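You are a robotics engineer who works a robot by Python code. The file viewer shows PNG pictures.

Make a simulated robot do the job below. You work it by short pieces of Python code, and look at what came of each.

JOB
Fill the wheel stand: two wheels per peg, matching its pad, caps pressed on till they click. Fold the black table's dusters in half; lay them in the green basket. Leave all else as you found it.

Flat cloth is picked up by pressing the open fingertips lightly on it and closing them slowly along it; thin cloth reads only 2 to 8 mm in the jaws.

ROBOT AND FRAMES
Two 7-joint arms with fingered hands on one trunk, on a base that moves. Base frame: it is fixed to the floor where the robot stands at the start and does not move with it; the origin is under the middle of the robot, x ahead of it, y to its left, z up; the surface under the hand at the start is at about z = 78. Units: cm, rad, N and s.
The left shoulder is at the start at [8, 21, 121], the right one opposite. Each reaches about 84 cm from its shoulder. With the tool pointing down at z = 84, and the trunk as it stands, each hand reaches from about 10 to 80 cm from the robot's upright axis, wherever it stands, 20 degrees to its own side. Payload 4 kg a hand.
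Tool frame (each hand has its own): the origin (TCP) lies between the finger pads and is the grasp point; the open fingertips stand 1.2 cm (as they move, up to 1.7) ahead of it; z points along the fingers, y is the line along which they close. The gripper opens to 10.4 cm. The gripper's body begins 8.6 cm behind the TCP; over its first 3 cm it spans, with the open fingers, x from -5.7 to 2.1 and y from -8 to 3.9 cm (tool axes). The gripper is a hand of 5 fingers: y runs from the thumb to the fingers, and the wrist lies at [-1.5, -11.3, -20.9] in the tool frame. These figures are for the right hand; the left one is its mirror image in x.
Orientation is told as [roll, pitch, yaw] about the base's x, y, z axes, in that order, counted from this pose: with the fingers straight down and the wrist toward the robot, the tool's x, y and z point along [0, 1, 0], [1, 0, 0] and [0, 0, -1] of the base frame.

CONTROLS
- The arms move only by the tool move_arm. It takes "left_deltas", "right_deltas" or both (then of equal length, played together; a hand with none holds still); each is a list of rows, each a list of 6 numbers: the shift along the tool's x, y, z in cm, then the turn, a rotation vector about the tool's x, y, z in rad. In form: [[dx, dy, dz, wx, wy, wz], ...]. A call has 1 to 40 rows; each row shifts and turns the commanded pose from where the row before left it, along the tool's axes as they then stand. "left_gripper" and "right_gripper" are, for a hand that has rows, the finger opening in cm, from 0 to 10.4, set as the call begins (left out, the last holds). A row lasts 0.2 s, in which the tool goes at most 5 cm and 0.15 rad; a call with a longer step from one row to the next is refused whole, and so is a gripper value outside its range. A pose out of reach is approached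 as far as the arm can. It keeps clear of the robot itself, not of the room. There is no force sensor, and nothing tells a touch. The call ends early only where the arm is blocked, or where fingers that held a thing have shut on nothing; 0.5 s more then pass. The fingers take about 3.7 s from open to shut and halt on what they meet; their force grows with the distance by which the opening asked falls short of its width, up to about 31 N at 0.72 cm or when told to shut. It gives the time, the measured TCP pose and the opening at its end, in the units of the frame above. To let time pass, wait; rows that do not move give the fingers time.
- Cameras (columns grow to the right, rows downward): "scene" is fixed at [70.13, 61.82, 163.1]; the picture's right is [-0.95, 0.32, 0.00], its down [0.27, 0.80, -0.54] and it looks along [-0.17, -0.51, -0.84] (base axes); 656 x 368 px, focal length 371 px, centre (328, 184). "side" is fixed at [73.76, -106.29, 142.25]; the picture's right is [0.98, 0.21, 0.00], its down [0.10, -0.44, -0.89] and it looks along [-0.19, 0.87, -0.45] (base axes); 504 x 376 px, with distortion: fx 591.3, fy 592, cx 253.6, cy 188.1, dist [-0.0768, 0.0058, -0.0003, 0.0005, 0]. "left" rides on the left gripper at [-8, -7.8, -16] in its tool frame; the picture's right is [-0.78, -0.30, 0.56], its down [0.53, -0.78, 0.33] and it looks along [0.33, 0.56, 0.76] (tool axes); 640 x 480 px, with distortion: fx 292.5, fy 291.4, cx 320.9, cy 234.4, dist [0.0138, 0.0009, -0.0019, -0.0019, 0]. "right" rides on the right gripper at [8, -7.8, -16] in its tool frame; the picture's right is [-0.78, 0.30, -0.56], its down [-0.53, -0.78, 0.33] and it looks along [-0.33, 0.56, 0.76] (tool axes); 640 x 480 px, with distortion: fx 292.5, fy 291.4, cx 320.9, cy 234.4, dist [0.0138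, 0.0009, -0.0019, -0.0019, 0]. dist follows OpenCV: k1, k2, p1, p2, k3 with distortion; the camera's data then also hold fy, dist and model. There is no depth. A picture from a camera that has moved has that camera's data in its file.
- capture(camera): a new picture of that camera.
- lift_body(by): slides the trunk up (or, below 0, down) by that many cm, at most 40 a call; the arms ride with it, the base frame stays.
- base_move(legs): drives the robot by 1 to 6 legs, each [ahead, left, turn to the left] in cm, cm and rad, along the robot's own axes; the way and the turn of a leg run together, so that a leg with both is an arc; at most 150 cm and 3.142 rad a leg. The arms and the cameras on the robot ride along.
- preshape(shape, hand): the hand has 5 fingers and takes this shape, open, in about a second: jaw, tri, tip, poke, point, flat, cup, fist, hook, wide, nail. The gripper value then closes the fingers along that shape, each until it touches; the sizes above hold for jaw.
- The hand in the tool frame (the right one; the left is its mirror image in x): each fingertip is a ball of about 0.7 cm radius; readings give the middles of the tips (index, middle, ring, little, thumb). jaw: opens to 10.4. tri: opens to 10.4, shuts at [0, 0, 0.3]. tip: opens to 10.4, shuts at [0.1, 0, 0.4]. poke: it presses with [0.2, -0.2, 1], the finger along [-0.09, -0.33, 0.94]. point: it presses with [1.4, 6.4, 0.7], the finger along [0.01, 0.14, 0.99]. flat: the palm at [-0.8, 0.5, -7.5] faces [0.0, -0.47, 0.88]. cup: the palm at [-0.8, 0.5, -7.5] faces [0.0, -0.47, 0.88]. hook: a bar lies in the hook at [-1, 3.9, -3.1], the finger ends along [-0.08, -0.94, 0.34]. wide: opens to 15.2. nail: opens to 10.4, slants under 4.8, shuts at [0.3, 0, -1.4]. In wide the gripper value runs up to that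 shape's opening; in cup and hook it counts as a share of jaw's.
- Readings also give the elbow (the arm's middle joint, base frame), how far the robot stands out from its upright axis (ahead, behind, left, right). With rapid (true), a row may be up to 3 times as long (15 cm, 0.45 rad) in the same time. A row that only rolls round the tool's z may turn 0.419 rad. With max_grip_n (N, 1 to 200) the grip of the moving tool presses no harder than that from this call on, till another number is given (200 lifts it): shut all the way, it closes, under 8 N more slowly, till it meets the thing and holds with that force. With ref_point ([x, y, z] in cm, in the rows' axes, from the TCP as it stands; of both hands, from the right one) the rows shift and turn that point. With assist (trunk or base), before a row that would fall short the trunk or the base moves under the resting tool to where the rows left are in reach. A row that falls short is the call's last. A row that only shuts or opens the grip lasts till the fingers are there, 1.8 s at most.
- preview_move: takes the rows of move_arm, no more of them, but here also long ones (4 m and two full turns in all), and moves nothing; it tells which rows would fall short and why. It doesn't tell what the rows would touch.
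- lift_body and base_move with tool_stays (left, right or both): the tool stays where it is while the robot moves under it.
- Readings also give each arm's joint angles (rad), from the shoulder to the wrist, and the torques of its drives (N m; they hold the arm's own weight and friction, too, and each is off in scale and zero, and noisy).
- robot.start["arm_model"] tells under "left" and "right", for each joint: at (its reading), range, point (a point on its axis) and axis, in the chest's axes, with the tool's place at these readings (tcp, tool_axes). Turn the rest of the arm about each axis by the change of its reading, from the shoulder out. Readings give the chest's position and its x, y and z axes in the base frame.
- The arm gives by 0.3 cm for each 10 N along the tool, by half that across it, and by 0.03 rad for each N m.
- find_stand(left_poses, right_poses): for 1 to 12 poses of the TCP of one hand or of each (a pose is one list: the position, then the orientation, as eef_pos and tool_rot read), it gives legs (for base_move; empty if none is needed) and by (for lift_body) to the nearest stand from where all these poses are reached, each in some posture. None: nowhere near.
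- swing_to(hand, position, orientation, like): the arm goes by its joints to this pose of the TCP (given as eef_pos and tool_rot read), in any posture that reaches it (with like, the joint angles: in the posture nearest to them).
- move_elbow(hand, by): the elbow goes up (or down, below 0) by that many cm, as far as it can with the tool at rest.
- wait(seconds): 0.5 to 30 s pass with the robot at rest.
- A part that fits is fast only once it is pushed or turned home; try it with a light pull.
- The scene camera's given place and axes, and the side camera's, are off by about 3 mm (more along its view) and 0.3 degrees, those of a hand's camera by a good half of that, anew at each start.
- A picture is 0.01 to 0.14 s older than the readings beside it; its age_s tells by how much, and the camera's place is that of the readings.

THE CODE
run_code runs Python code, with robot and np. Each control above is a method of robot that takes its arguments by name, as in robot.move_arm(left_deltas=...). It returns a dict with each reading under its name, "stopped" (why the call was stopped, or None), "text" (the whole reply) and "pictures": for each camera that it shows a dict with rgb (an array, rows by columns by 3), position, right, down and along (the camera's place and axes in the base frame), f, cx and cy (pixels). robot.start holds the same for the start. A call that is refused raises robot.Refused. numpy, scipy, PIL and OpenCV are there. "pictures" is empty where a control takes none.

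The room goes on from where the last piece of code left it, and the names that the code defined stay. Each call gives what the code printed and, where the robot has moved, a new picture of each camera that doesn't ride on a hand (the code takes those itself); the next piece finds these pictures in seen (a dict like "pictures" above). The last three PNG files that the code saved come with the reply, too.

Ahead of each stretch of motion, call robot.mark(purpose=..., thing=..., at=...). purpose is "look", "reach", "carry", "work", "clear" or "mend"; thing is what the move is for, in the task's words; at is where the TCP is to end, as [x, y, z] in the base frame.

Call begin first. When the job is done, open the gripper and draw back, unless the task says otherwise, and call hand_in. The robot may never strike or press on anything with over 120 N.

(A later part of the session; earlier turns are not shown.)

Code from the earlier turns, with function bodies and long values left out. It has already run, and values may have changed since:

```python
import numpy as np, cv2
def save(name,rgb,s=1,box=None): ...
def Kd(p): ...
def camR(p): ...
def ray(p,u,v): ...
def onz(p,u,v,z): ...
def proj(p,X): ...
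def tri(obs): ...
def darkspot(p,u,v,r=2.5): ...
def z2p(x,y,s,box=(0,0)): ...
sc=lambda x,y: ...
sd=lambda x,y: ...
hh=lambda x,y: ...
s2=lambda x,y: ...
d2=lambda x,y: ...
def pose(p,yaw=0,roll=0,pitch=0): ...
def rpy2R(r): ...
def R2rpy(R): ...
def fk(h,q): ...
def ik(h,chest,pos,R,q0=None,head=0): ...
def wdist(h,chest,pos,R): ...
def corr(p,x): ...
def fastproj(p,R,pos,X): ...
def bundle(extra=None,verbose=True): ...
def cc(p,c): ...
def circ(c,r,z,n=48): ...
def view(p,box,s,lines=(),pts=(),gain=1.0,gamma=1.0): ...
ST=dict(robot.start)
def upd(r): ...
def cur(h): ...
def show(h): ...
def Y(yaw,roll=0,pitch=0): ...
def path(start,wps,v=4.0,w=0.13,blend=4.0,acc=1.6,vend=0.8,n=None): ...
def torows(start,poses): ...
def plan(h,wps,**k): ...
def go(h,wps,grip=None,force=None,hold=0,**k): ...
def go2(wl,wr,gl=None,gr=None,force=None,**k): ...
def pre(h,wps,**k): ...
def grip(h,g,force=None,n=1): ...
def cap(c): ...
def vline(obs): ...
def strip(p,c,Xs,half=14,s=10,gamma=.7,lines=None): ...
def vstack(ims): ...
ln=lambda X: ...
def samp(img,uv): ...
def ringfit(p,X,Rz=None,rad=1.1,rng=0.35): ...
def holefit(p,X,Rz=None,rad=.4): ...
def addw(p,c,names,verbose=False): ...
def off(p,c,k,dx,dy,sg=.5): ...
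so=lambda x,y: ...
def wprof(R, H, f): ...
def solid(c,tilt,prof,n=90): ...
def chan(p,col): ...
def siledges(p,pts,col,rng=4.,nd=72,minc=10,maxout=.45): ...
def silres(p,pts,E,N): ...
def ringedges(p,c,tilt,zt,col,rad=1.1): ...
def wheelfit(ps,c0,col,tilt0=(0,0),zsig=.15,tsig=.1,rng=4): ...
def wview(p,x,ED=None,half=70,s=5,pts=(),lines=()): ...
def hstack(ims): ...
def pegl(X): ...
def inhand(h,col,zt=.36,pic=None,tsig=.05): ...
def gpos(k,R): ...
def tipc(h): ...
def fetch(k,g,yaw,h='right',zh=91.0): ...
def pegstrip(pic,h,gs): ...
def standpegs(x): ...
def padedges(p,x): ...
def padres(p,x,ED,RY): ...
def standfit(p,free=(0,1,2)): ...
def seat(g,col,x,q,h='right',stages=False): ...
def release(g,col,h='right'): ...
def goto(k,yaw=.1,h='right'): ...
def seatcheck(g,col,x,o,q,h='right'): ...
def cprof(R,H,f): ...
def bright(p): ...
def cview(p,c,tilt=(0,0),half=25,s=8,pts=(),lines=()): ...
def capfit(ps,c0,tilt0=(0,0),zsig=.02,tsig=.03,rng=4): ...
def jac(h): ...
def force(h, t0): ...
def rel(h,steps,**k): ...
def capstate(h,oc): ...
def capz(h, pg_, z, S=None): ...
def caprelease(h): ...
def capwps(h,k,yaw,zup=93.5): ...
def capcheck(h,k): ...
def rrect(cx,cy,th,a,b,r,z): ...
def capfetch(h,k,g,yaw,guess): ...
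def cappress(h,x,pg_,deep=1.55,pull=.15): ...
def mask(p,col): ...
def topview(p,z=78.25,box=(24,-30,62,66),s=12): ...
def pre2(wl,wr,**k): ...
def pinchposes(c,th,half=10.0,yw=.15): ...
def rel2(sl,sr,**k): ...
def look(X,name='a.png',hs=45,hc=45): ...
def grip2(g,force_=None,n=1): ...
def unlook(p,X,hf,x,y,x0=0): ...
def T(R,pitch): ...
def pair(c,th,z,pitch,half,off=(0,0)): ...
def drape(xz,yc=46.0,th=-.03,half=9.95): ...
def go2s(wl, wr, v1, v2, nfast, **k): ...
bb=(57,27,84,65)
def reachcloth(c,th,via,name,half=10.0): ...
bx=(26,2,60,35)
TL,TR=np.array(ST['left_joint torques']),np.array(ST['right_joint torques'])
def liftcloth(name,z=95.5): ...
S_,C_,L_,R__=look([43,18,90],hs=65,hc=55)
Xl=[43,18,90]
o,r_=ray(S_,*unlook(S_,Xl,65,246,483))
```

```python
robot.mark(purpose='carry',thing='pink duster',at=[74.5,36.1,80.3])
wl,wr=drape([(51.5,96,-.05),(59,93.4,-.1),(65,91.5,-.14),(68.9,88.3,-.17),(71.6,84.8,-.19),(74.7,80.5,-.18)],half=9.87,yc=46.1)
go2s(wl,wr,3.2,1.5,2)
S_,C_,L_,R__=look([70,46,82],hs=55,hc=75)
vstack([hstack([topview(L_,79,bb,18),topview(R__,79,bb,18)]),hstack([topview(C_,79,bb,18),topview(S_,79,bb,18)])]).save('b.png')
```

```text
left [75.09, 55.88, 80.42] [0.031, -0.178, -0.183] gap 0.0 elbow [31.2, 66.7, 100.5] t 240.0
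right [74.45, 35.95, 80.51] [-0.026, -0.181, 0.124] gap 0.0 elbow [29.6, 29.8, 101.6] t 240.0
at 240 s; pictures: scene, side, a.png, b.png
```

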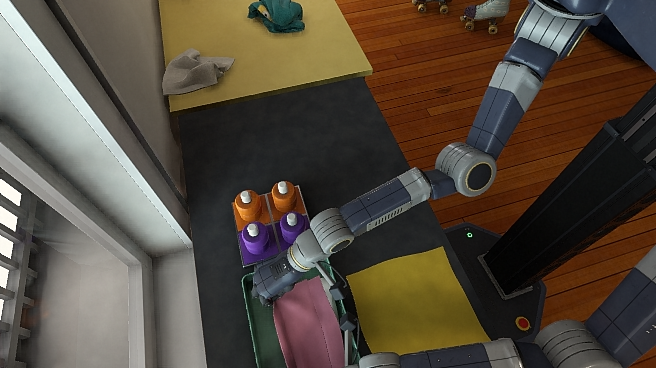

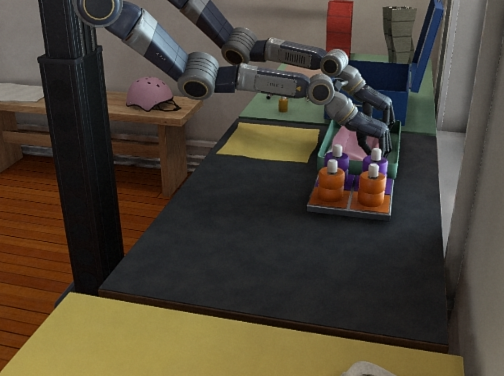

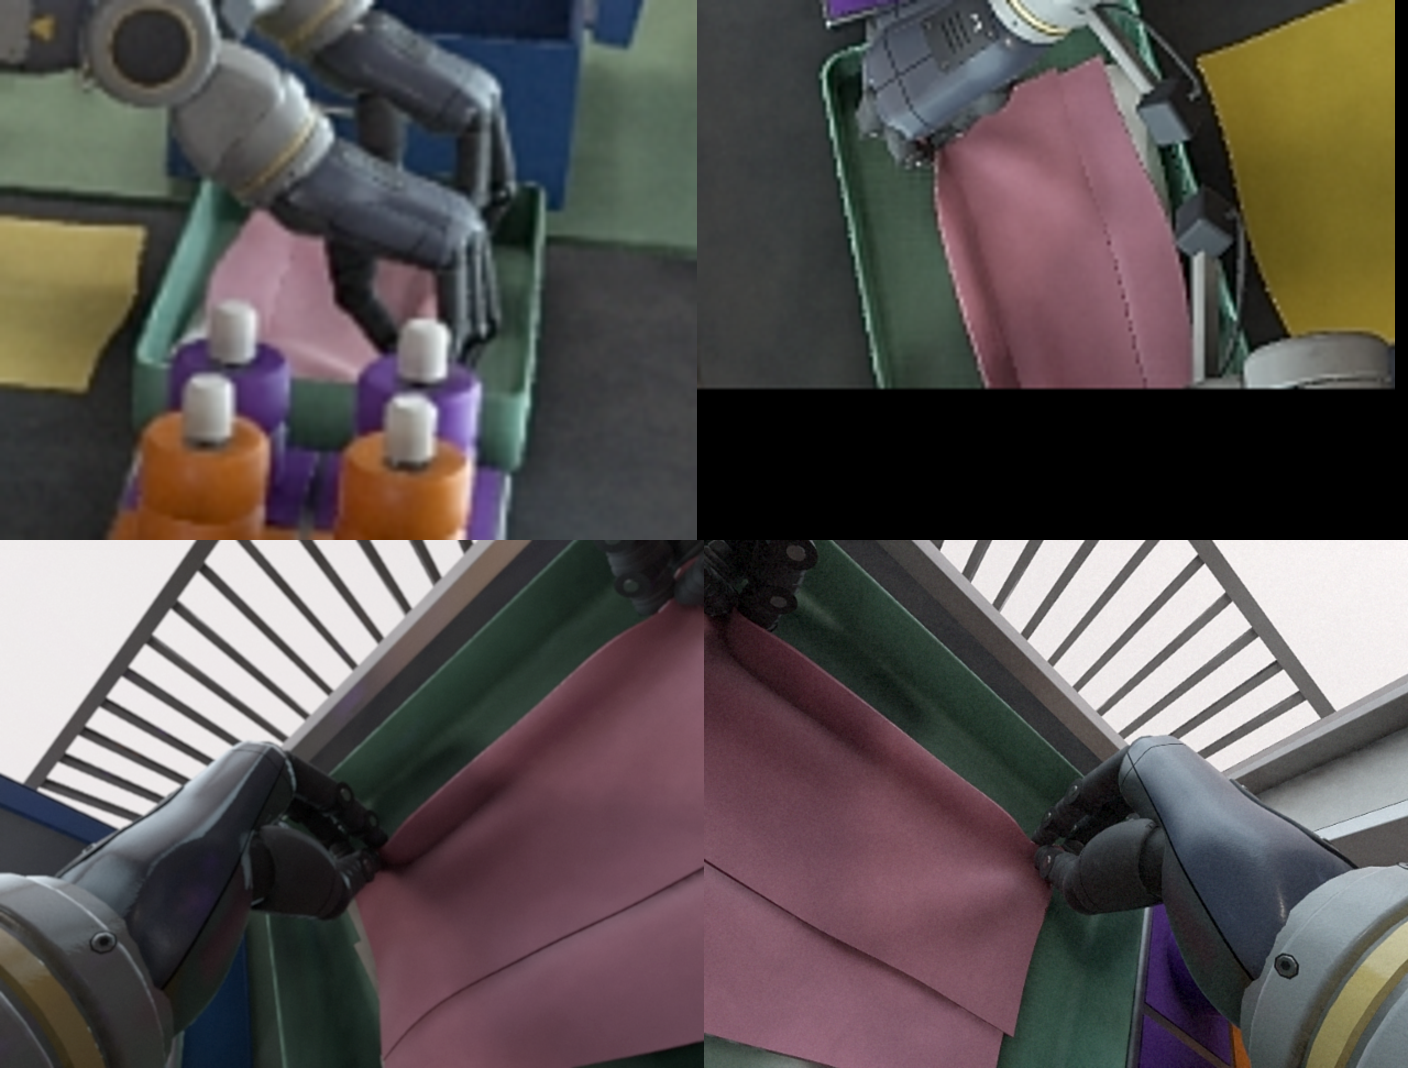

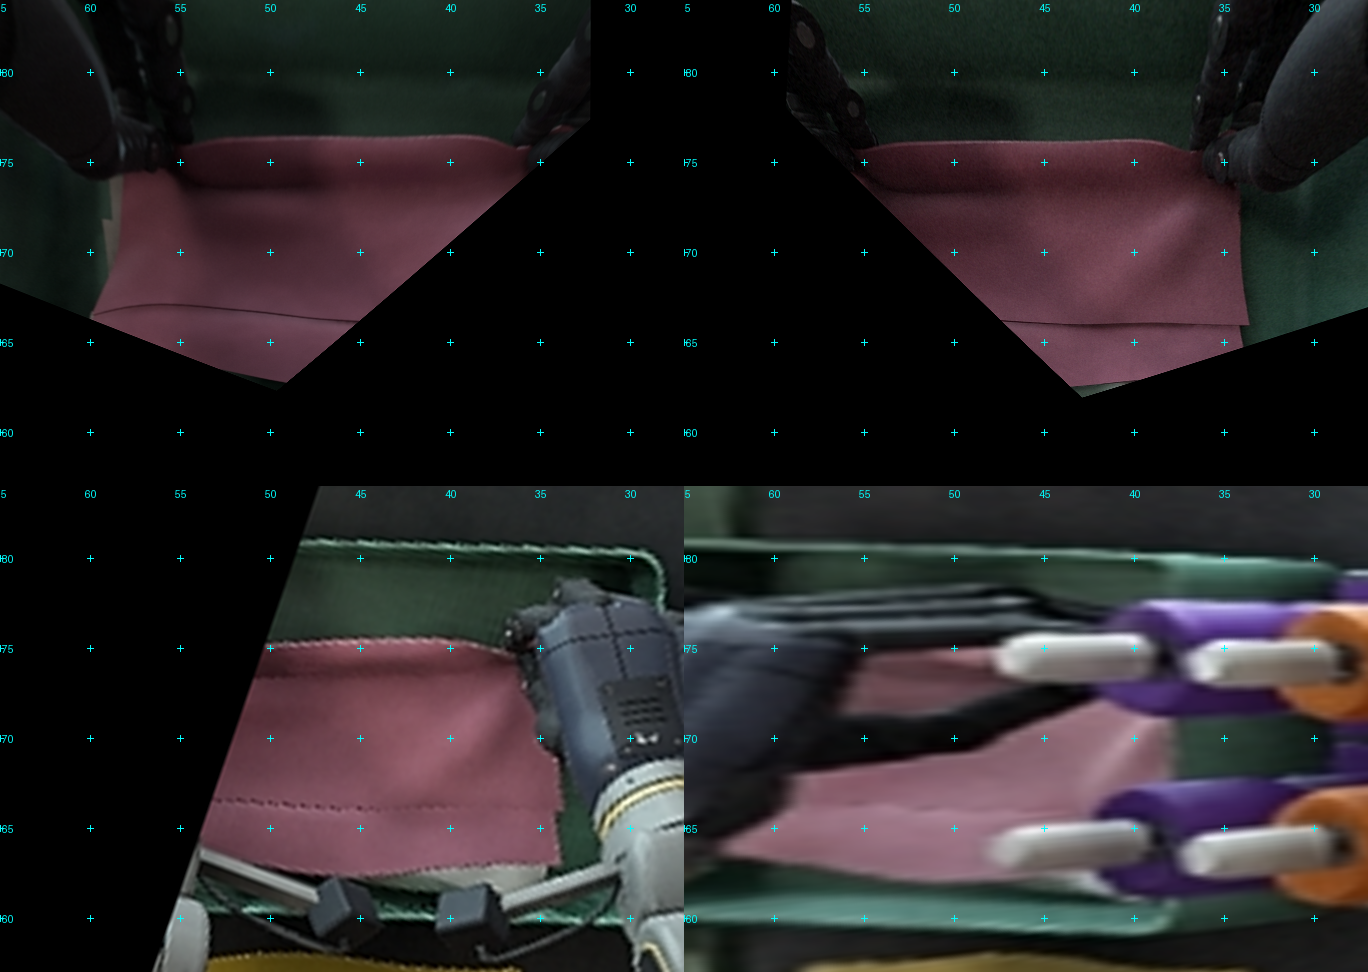

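```python
robot.mark(purpose='mend',thing='pink duster',at=[64,36.3,90.8])
wl,wr=drape([(71.4,85,-.17),(68.2,89.6,-.14),(64.6,90.8,-.1)],half=9.87,yc=46.1)
go2s(wl,wr,1.5,1.5,1,blend=2)
S_,C_,L_,R__=look([66,46,84],hs=50,hc=65)
vstack([hstack([topview(L_,80,bb,18),topview(R__,80,bb,18)]),hstack([topview(C_,80,bb,18),topview(S_,80,bb,18)])]).save('b.png')
```

```text
left [64.84, 56.19, 90.8] [0.019, -0.096, -0.178] gap 0.0 elbow [26.5, 69.9, 98.0] t 243.0
right [64.29, 36.44, 90.8] [-0.014, -0.098, 0.119] gap 0.0 elbow [23.3, 32.7, 98.8] t 243.0
at 243 s; pictures: scene, side, a.png, b.png
```

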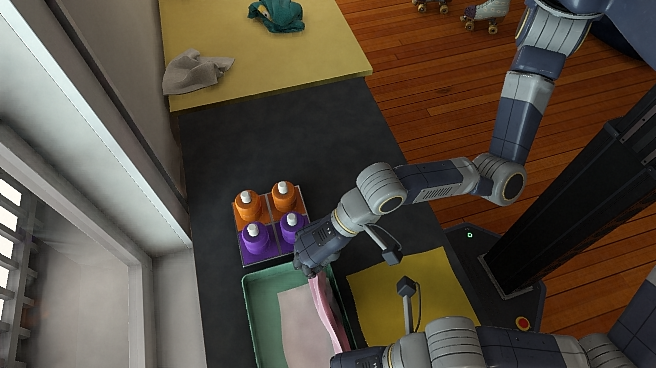

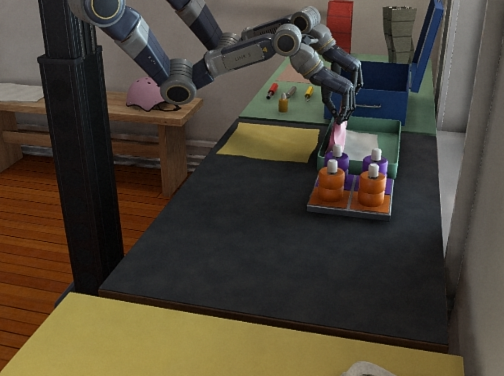

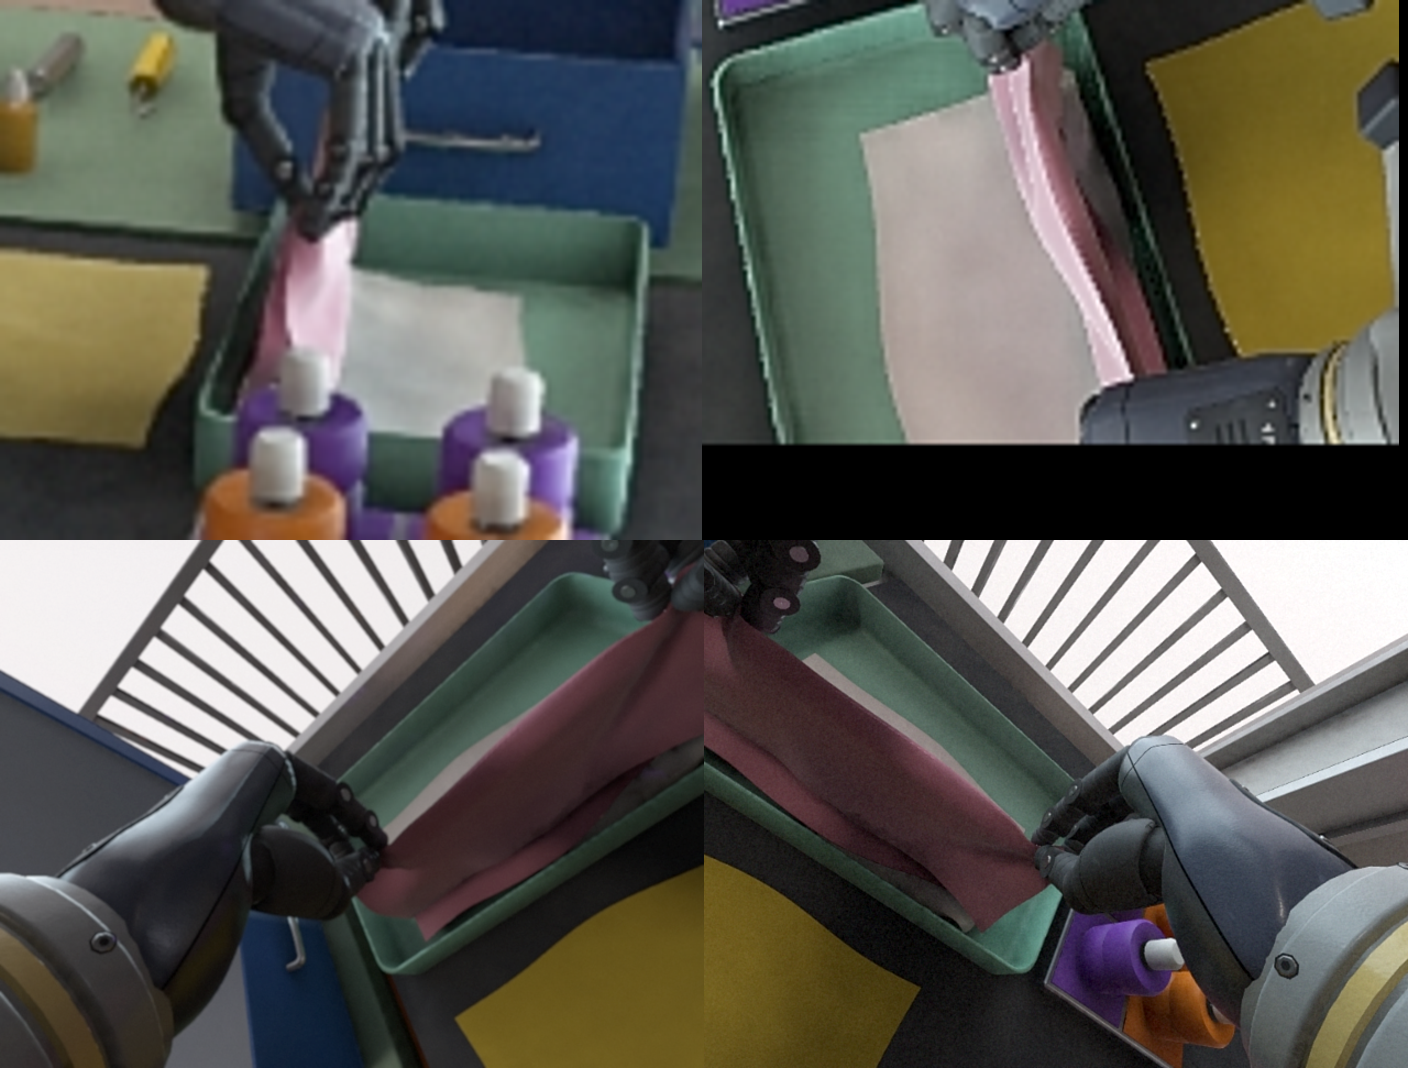

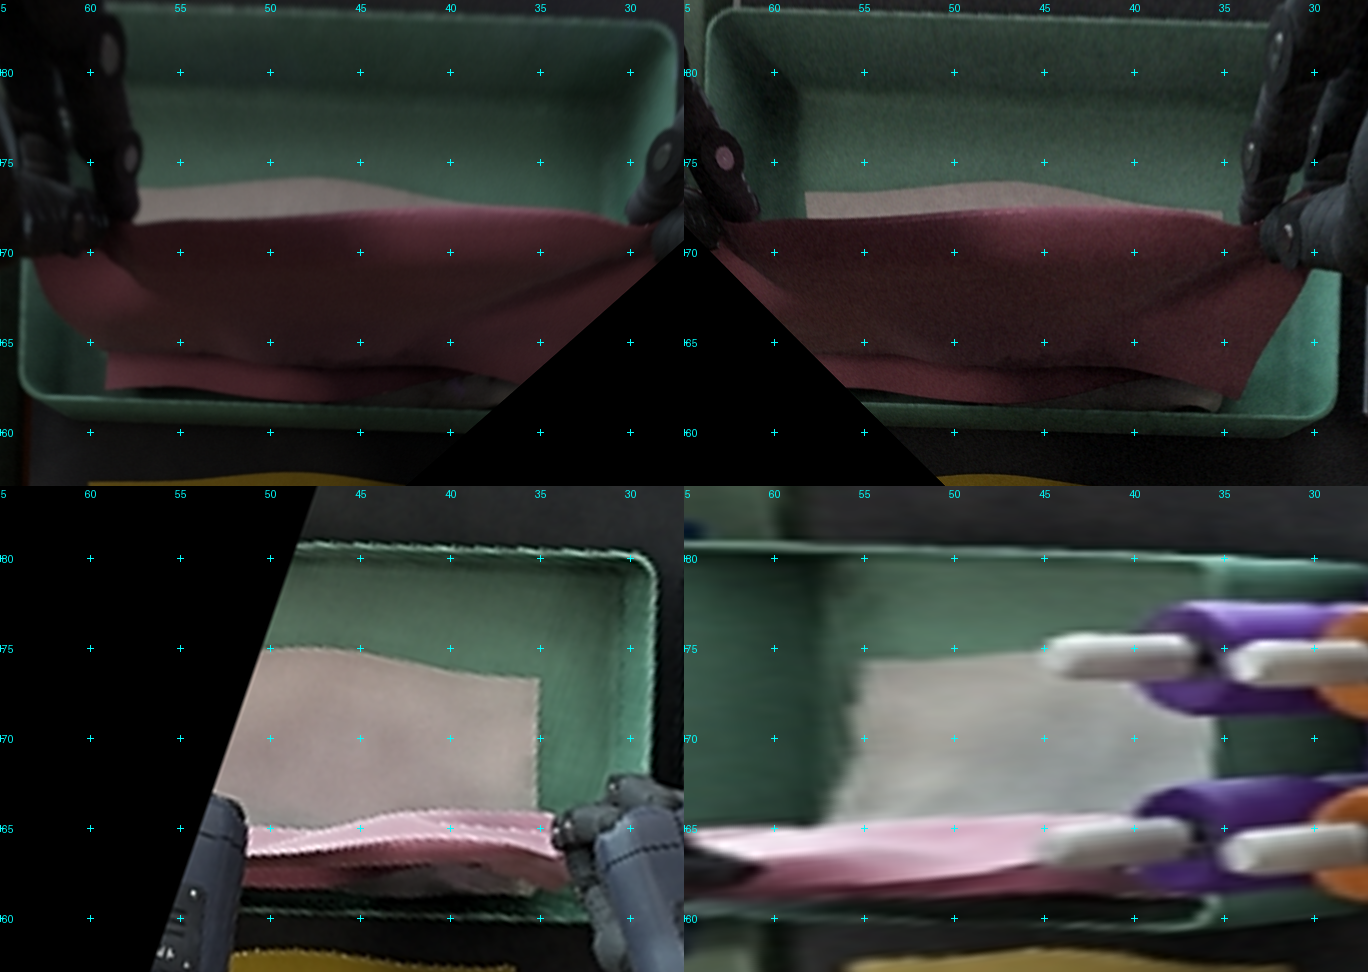

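```python
rel2([[-.4,0,-.3],[-.2,0,-.6],[0,0,-.6],[.3,0,-.5]],[[0,0,-.3],[.1,0,-.6],[.1,0,-.6],[.4,0,-.5]])
S_,C_,L_,R__=look([66,46,84],hs=50,hc=65)
vstack([hstack([topview(L_,80,bb,18),topview(R__,80,bb,18)]),hstack([topview(C_,80,bb,18),topview(S_,80,bb,18)])]).save('b.png')
```

```text
left [64.62, 56.02, 88.82] [0.019, -0.096, -0.18] gap 0.0 elbow [25.6, 69.5, 97.2] t 245.5
right [64.89, 36.41, 88.82] [-0.014, -0.096, 0.119] gap 0.0 elbow [23.2, 32.3, 98.5] t 245.5
at 246 s; pictures: scene, side, a.png, b.png
```

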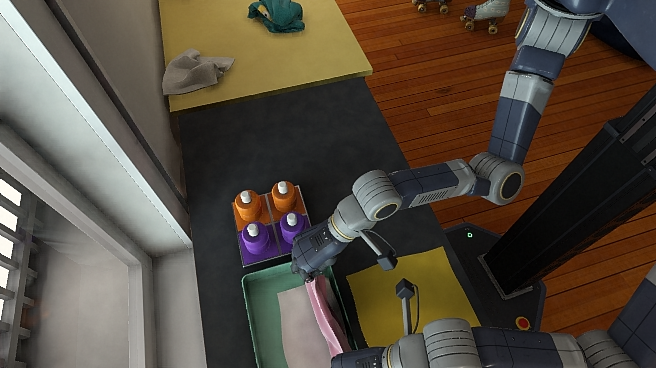

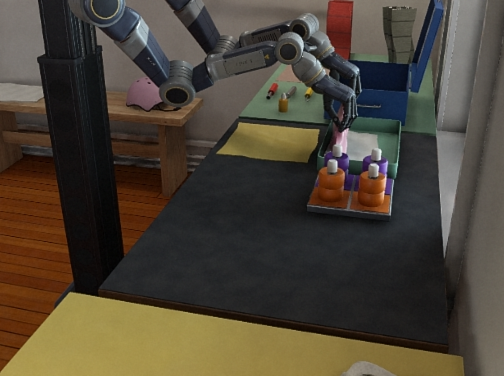

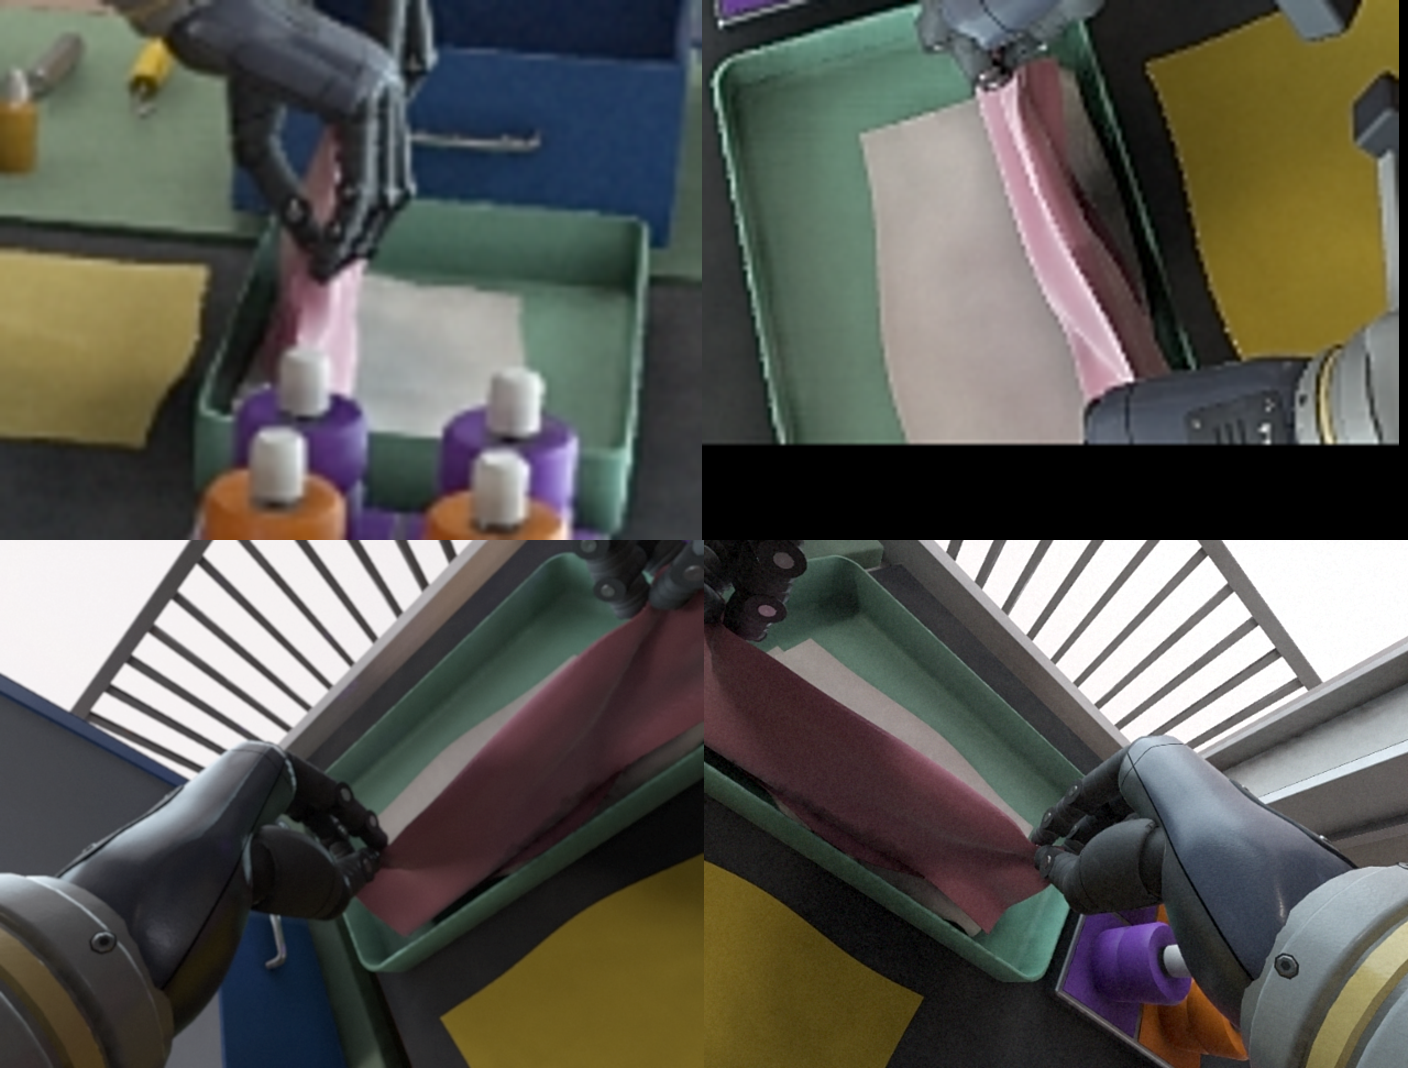

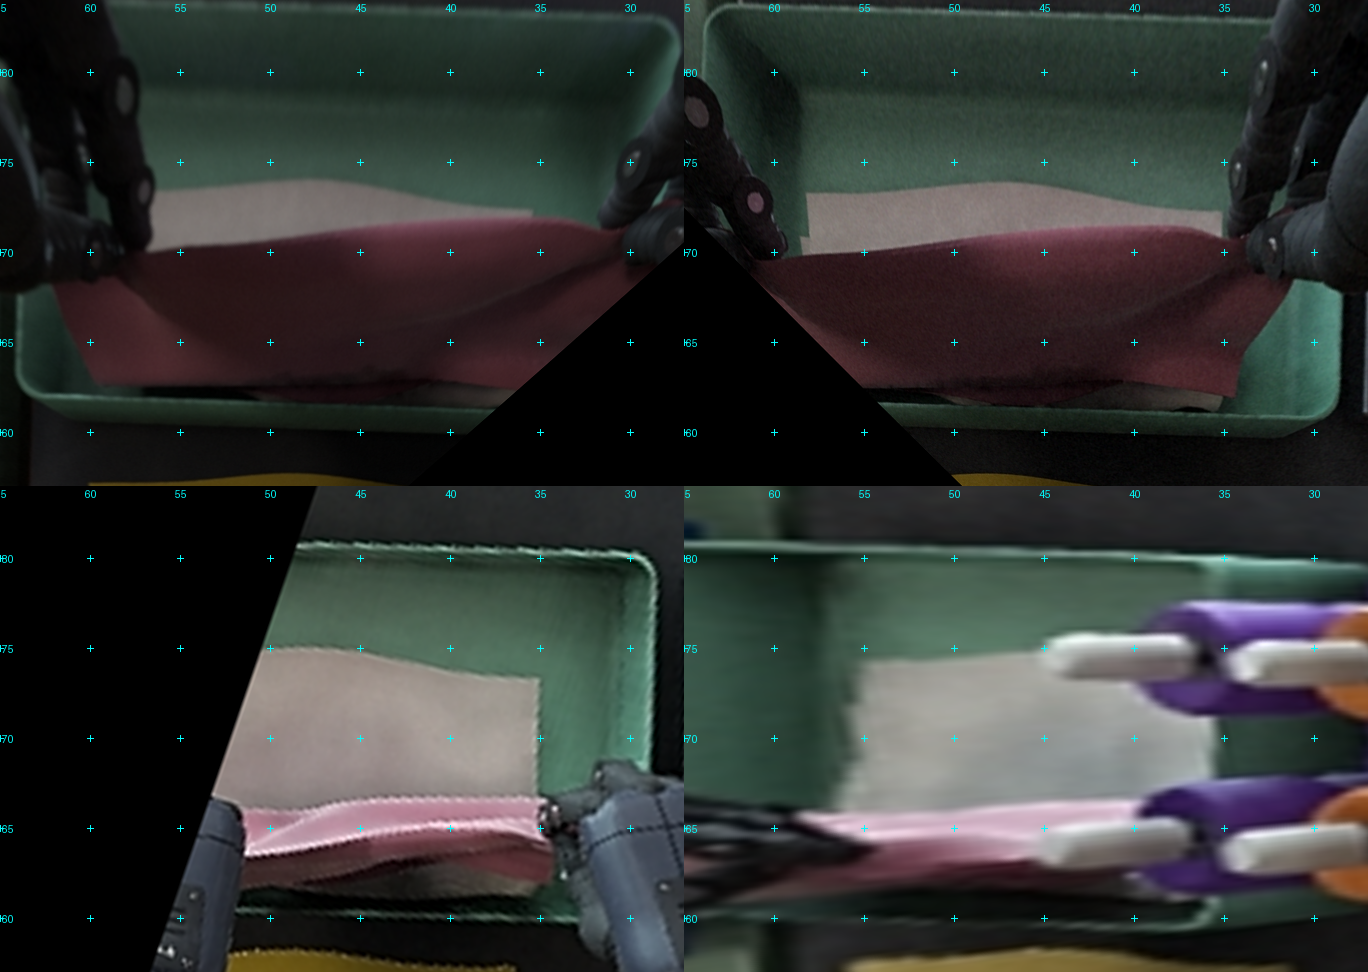

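```python
robot.mark(purpose='carry',thing='pink duster',at=[71.6,36.2,81])
wl,wr=drape([(66.8,87.4,-.1),(69.8,84.2,-.1),(71.6,81.0,-.08)],half=9.87,yc=46.15,th=-.005)
go2s(wl,wr,1.1,1.1,1,blend=2)
S_,C_,L_,R__=look([69,46,82],hs=50,hc=65)
vstack([hstack([topview(L_,79.3,bb,18),topview(R__,79.3,bb,18)]),hstack([topview(C_,79.3,bb,18),topview(S_,79.3,bb,18)])]).save('b.png')
```

```text
left [71.63, 55.99, 81.04] [0.012, -0.082, -0.161] gap 0.0 elbow [29.7, 67.4, 99.4] t 248.3
right [71.58, 36.33, 81.06] [-0.009, -0.082, 0.143] gap 0.0 elbow [28.6, 30.4, 101.0] t 248.3
at 248 s; pictures: scene, side, a.png, b.png
```

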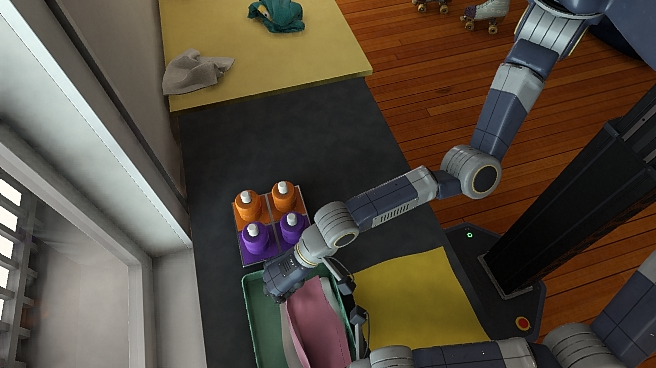

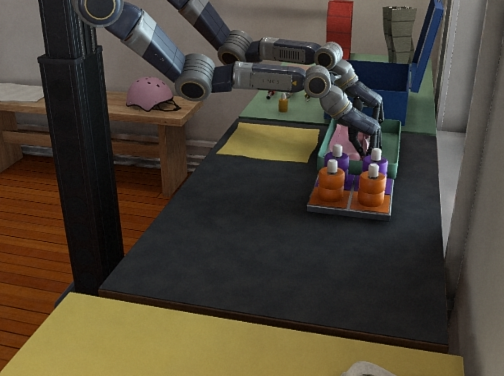

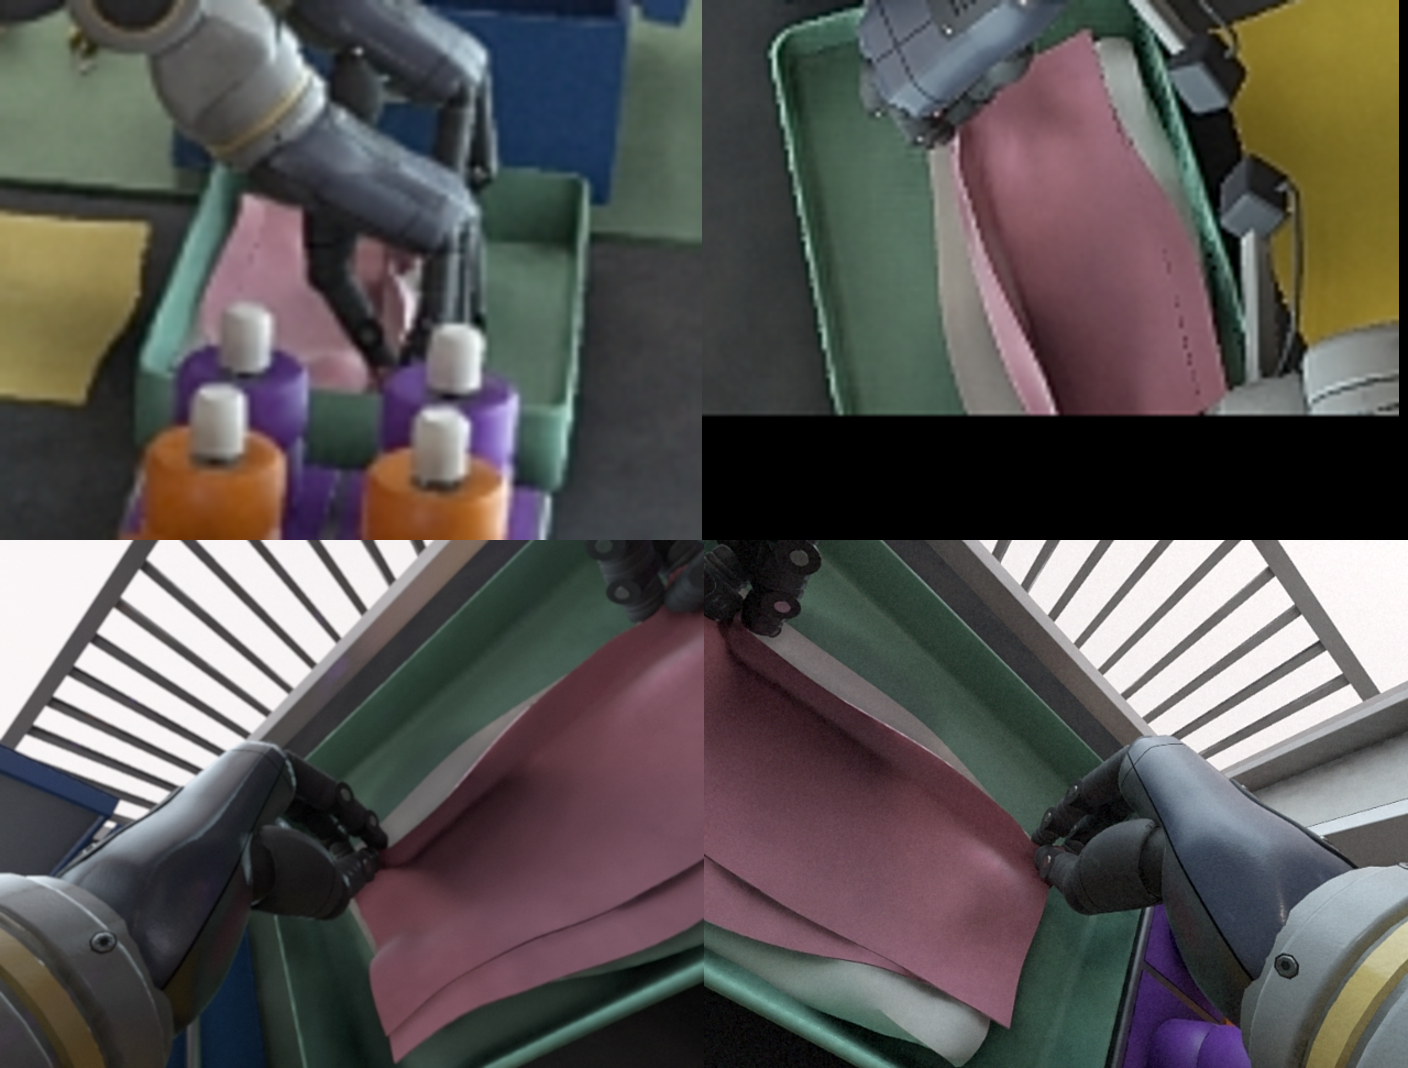

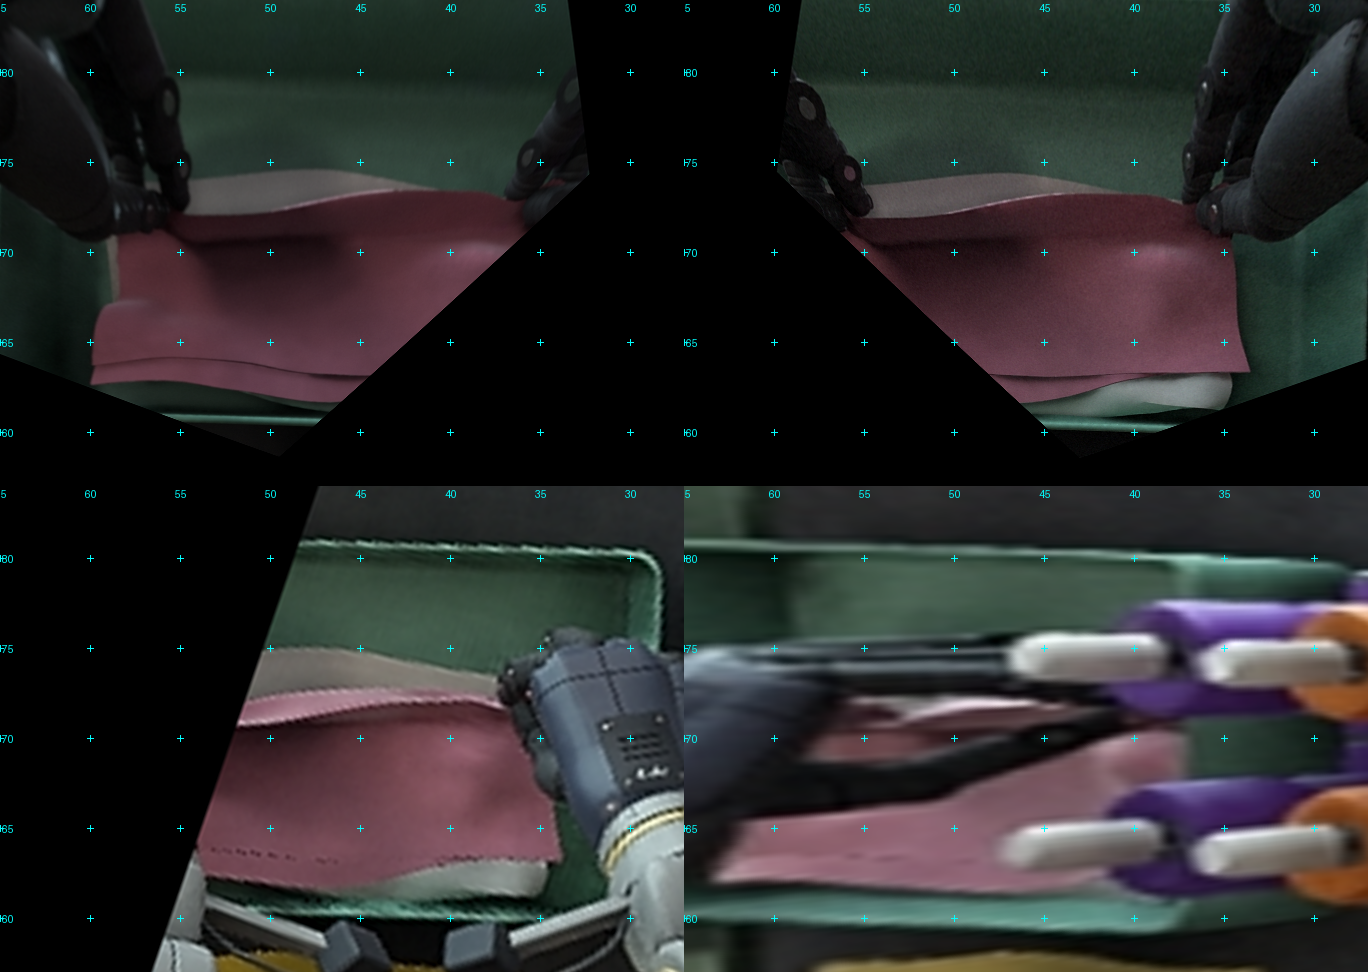

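```python
show('left'); show('right')
S_,C_,L_,R__=look([70,46,80])
```

```text
left [71.63, 55.99, 81.04] [0.012, -0.082, -0.161] gap 0.0 elbow [29.7, 67.4, 99.4] t 248.3
right [71.58, 36.33, 81.06] [-0.009, -0.082, 0.143] gap 0.0 elbow [28.6, 30.4, 101.0] t 248.3
at 248 s; pictures: a.png
```

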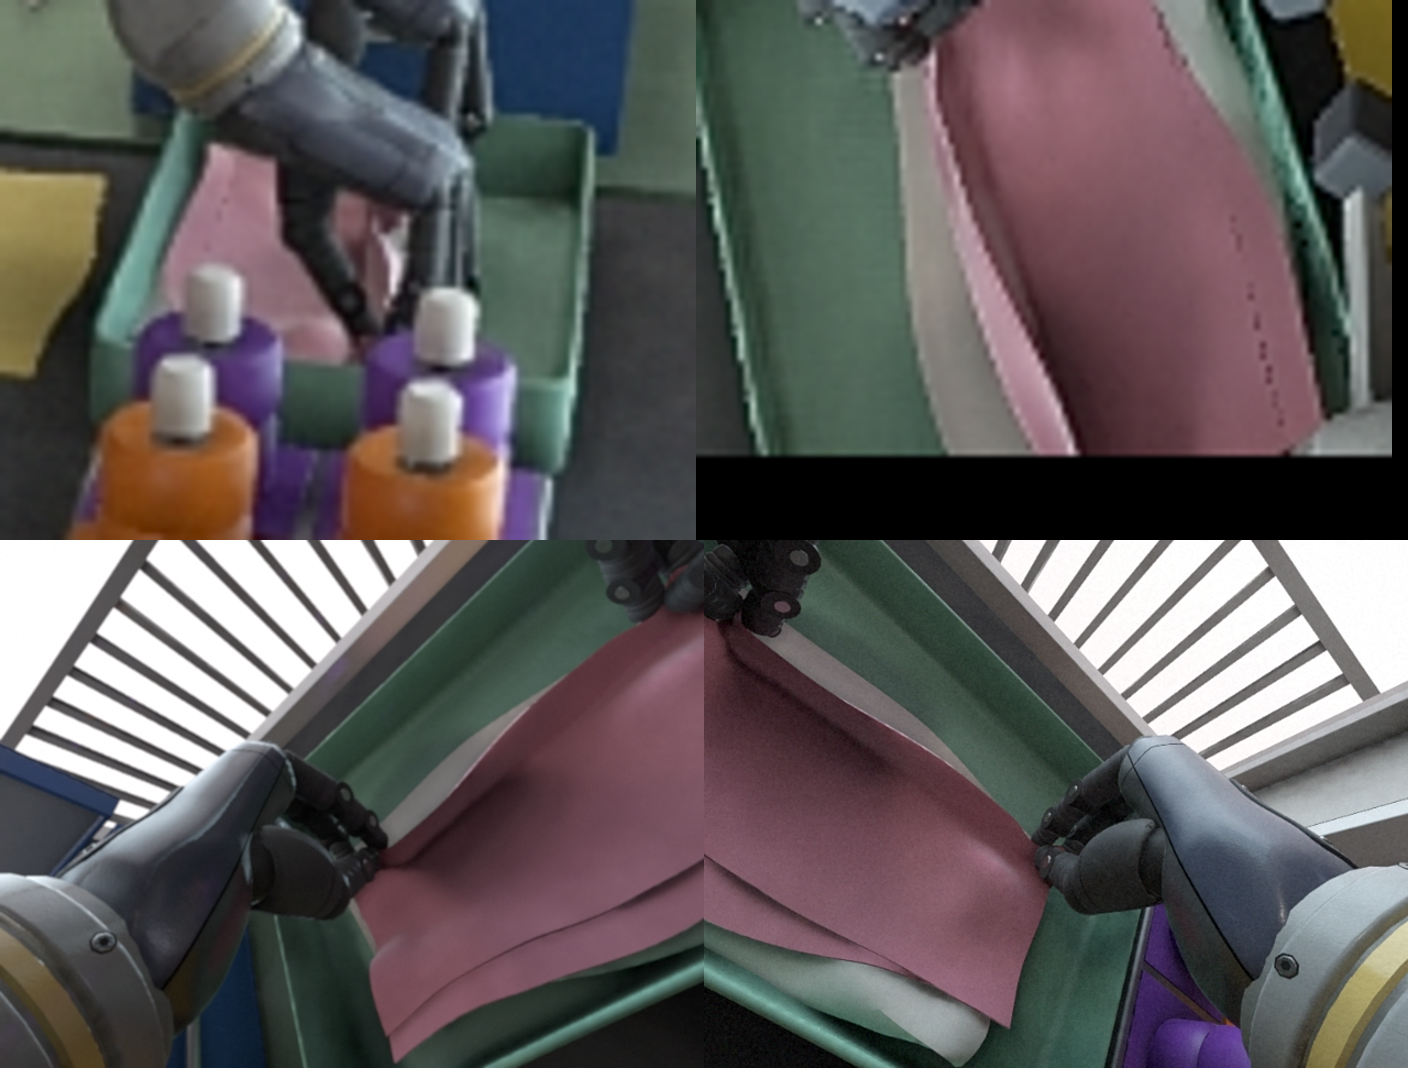

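```python
robot.mark(purpose='clear',thing='pink duster',at=[75.0,36.3,87])
grip2(2.4)
st=[[.7,0,0],[.9,0,.1],[.9,0,.4],[.6,0,1.0],[.1,0,1.8],[-.5,0,1.8],[-.6,0,1.0]]
rel2(st,st)
S_,C_,L_,R__=look([70,46,80])
bb=(57,27,84,65)
hstack([topview(p,80,bb,14) for p in (C_,L_,R__)]).save('b.png')
```

```text
left [71.6, 55.98, 80.98] [0.012, -0.082, -0.161] gap 2.47 elbow [29.7, 67.4, 99.4] t 249.5
right [71.6, 36.29, 81.05] [-0.009, -0.082, 0.143] gap 2.39 elbow [28.6, 30.3, 101.0] t 249.5
[[-0.6, 1.93, 0.36], [1.14, 1.9, 0.41], [2.82, 1.85, -0.03], [4.33, 2.1, -1.19], [-0.04, -1.98, 0.24]] [[0.6, 1.87, 0.36], [-1.12, 1.89, 0.38], [-2.8, 1.9, -0.05], [-4.15, 2.12, -1.21], [-0.02, -1.95, 0.31]]
left [73.75, 56.01, 86.98] [0.012, -0.082, -0.161] gap 2.43 elbow [32.4, 68.0, 102.3] t 251.4
right [73.67, 36.27, 87.13] [-0.009, -0.082, 0.143] gap 2.43 elbow [30.8, 31.3, 103.9] t 251.4
at 251 s; pictures: scene, side, a.png, b.png
```

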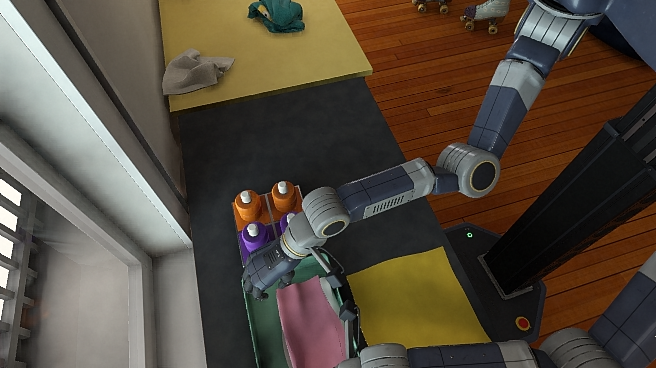

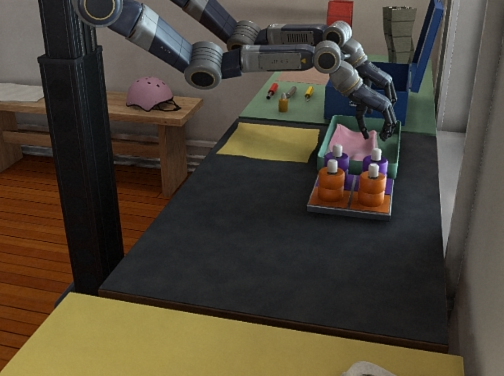

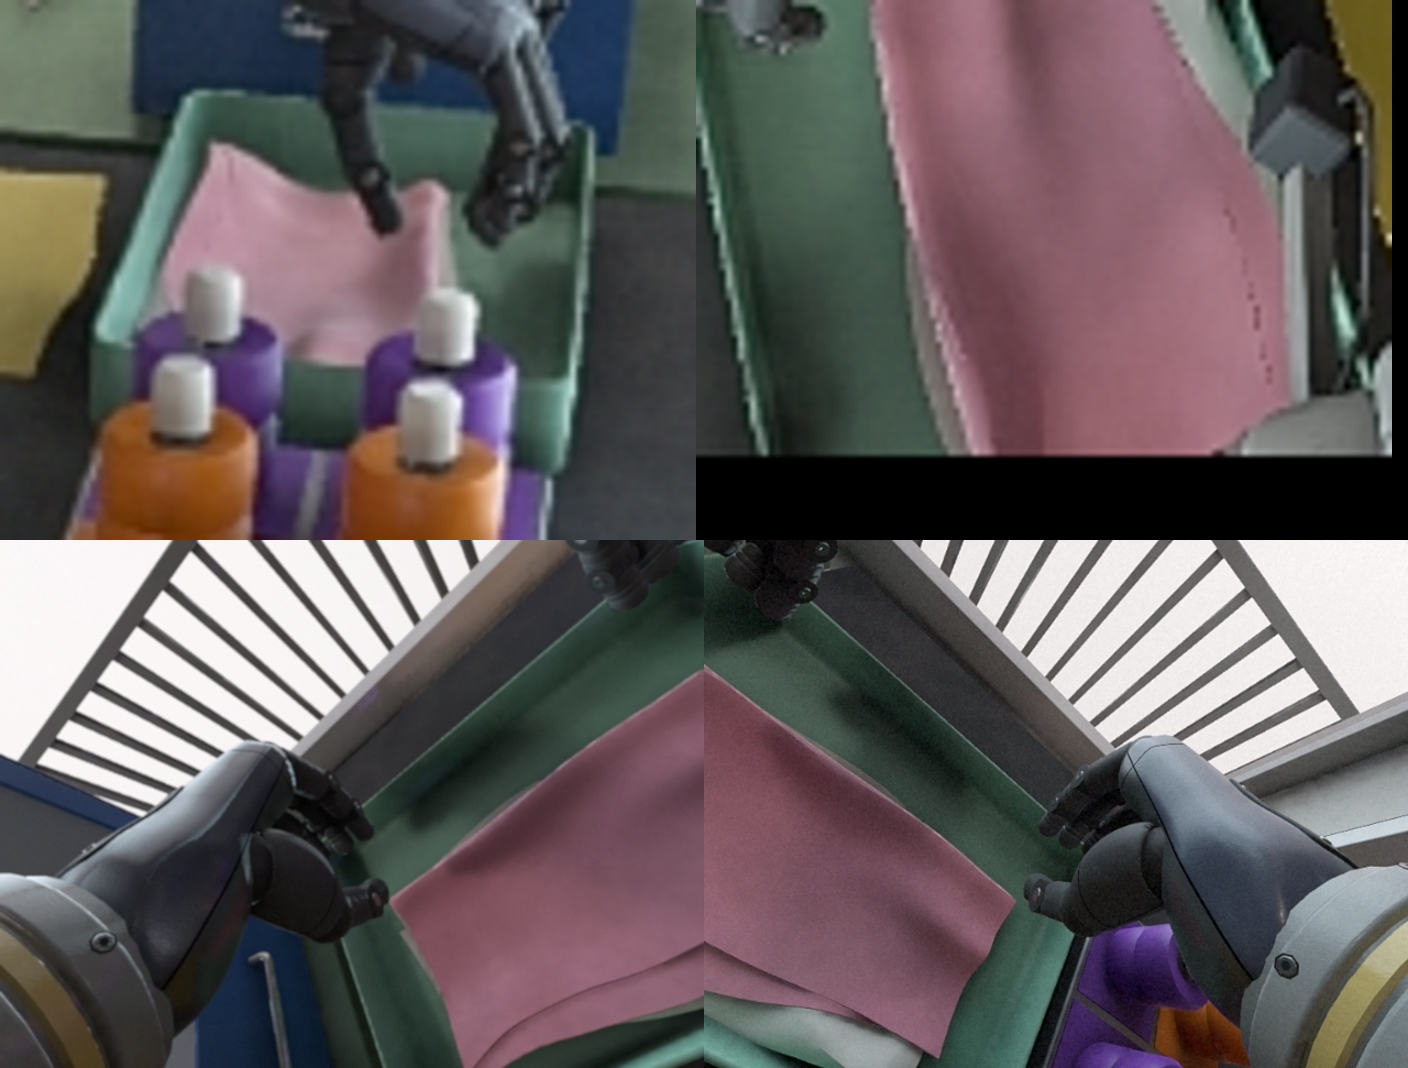

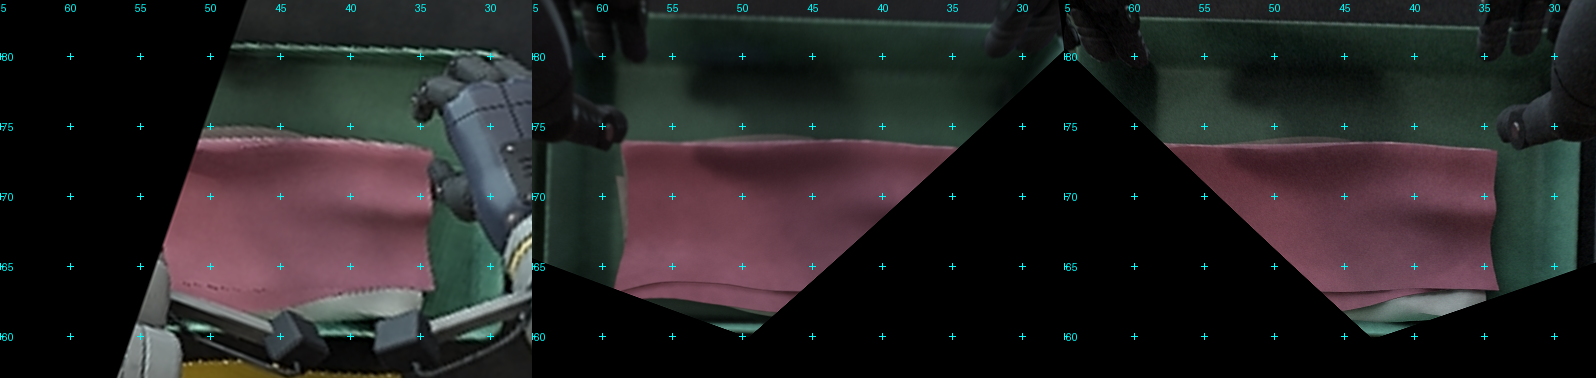

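```python
hstack([view(L_,(300,280,640,480),2.4,gamma=.8),view(R__,(0,280,340,480),2.4,gamma=.8)]).save('a.png')
view(S_,(310,105,410,185),10,gamma=.8).save('b.png')
hstack([topview(p,78.2,(26,32,62,65),18) for p in (C_,S_)]).save('c.png')
```

```text
at 251 s; pictures: a.png, b.png, c.png
```

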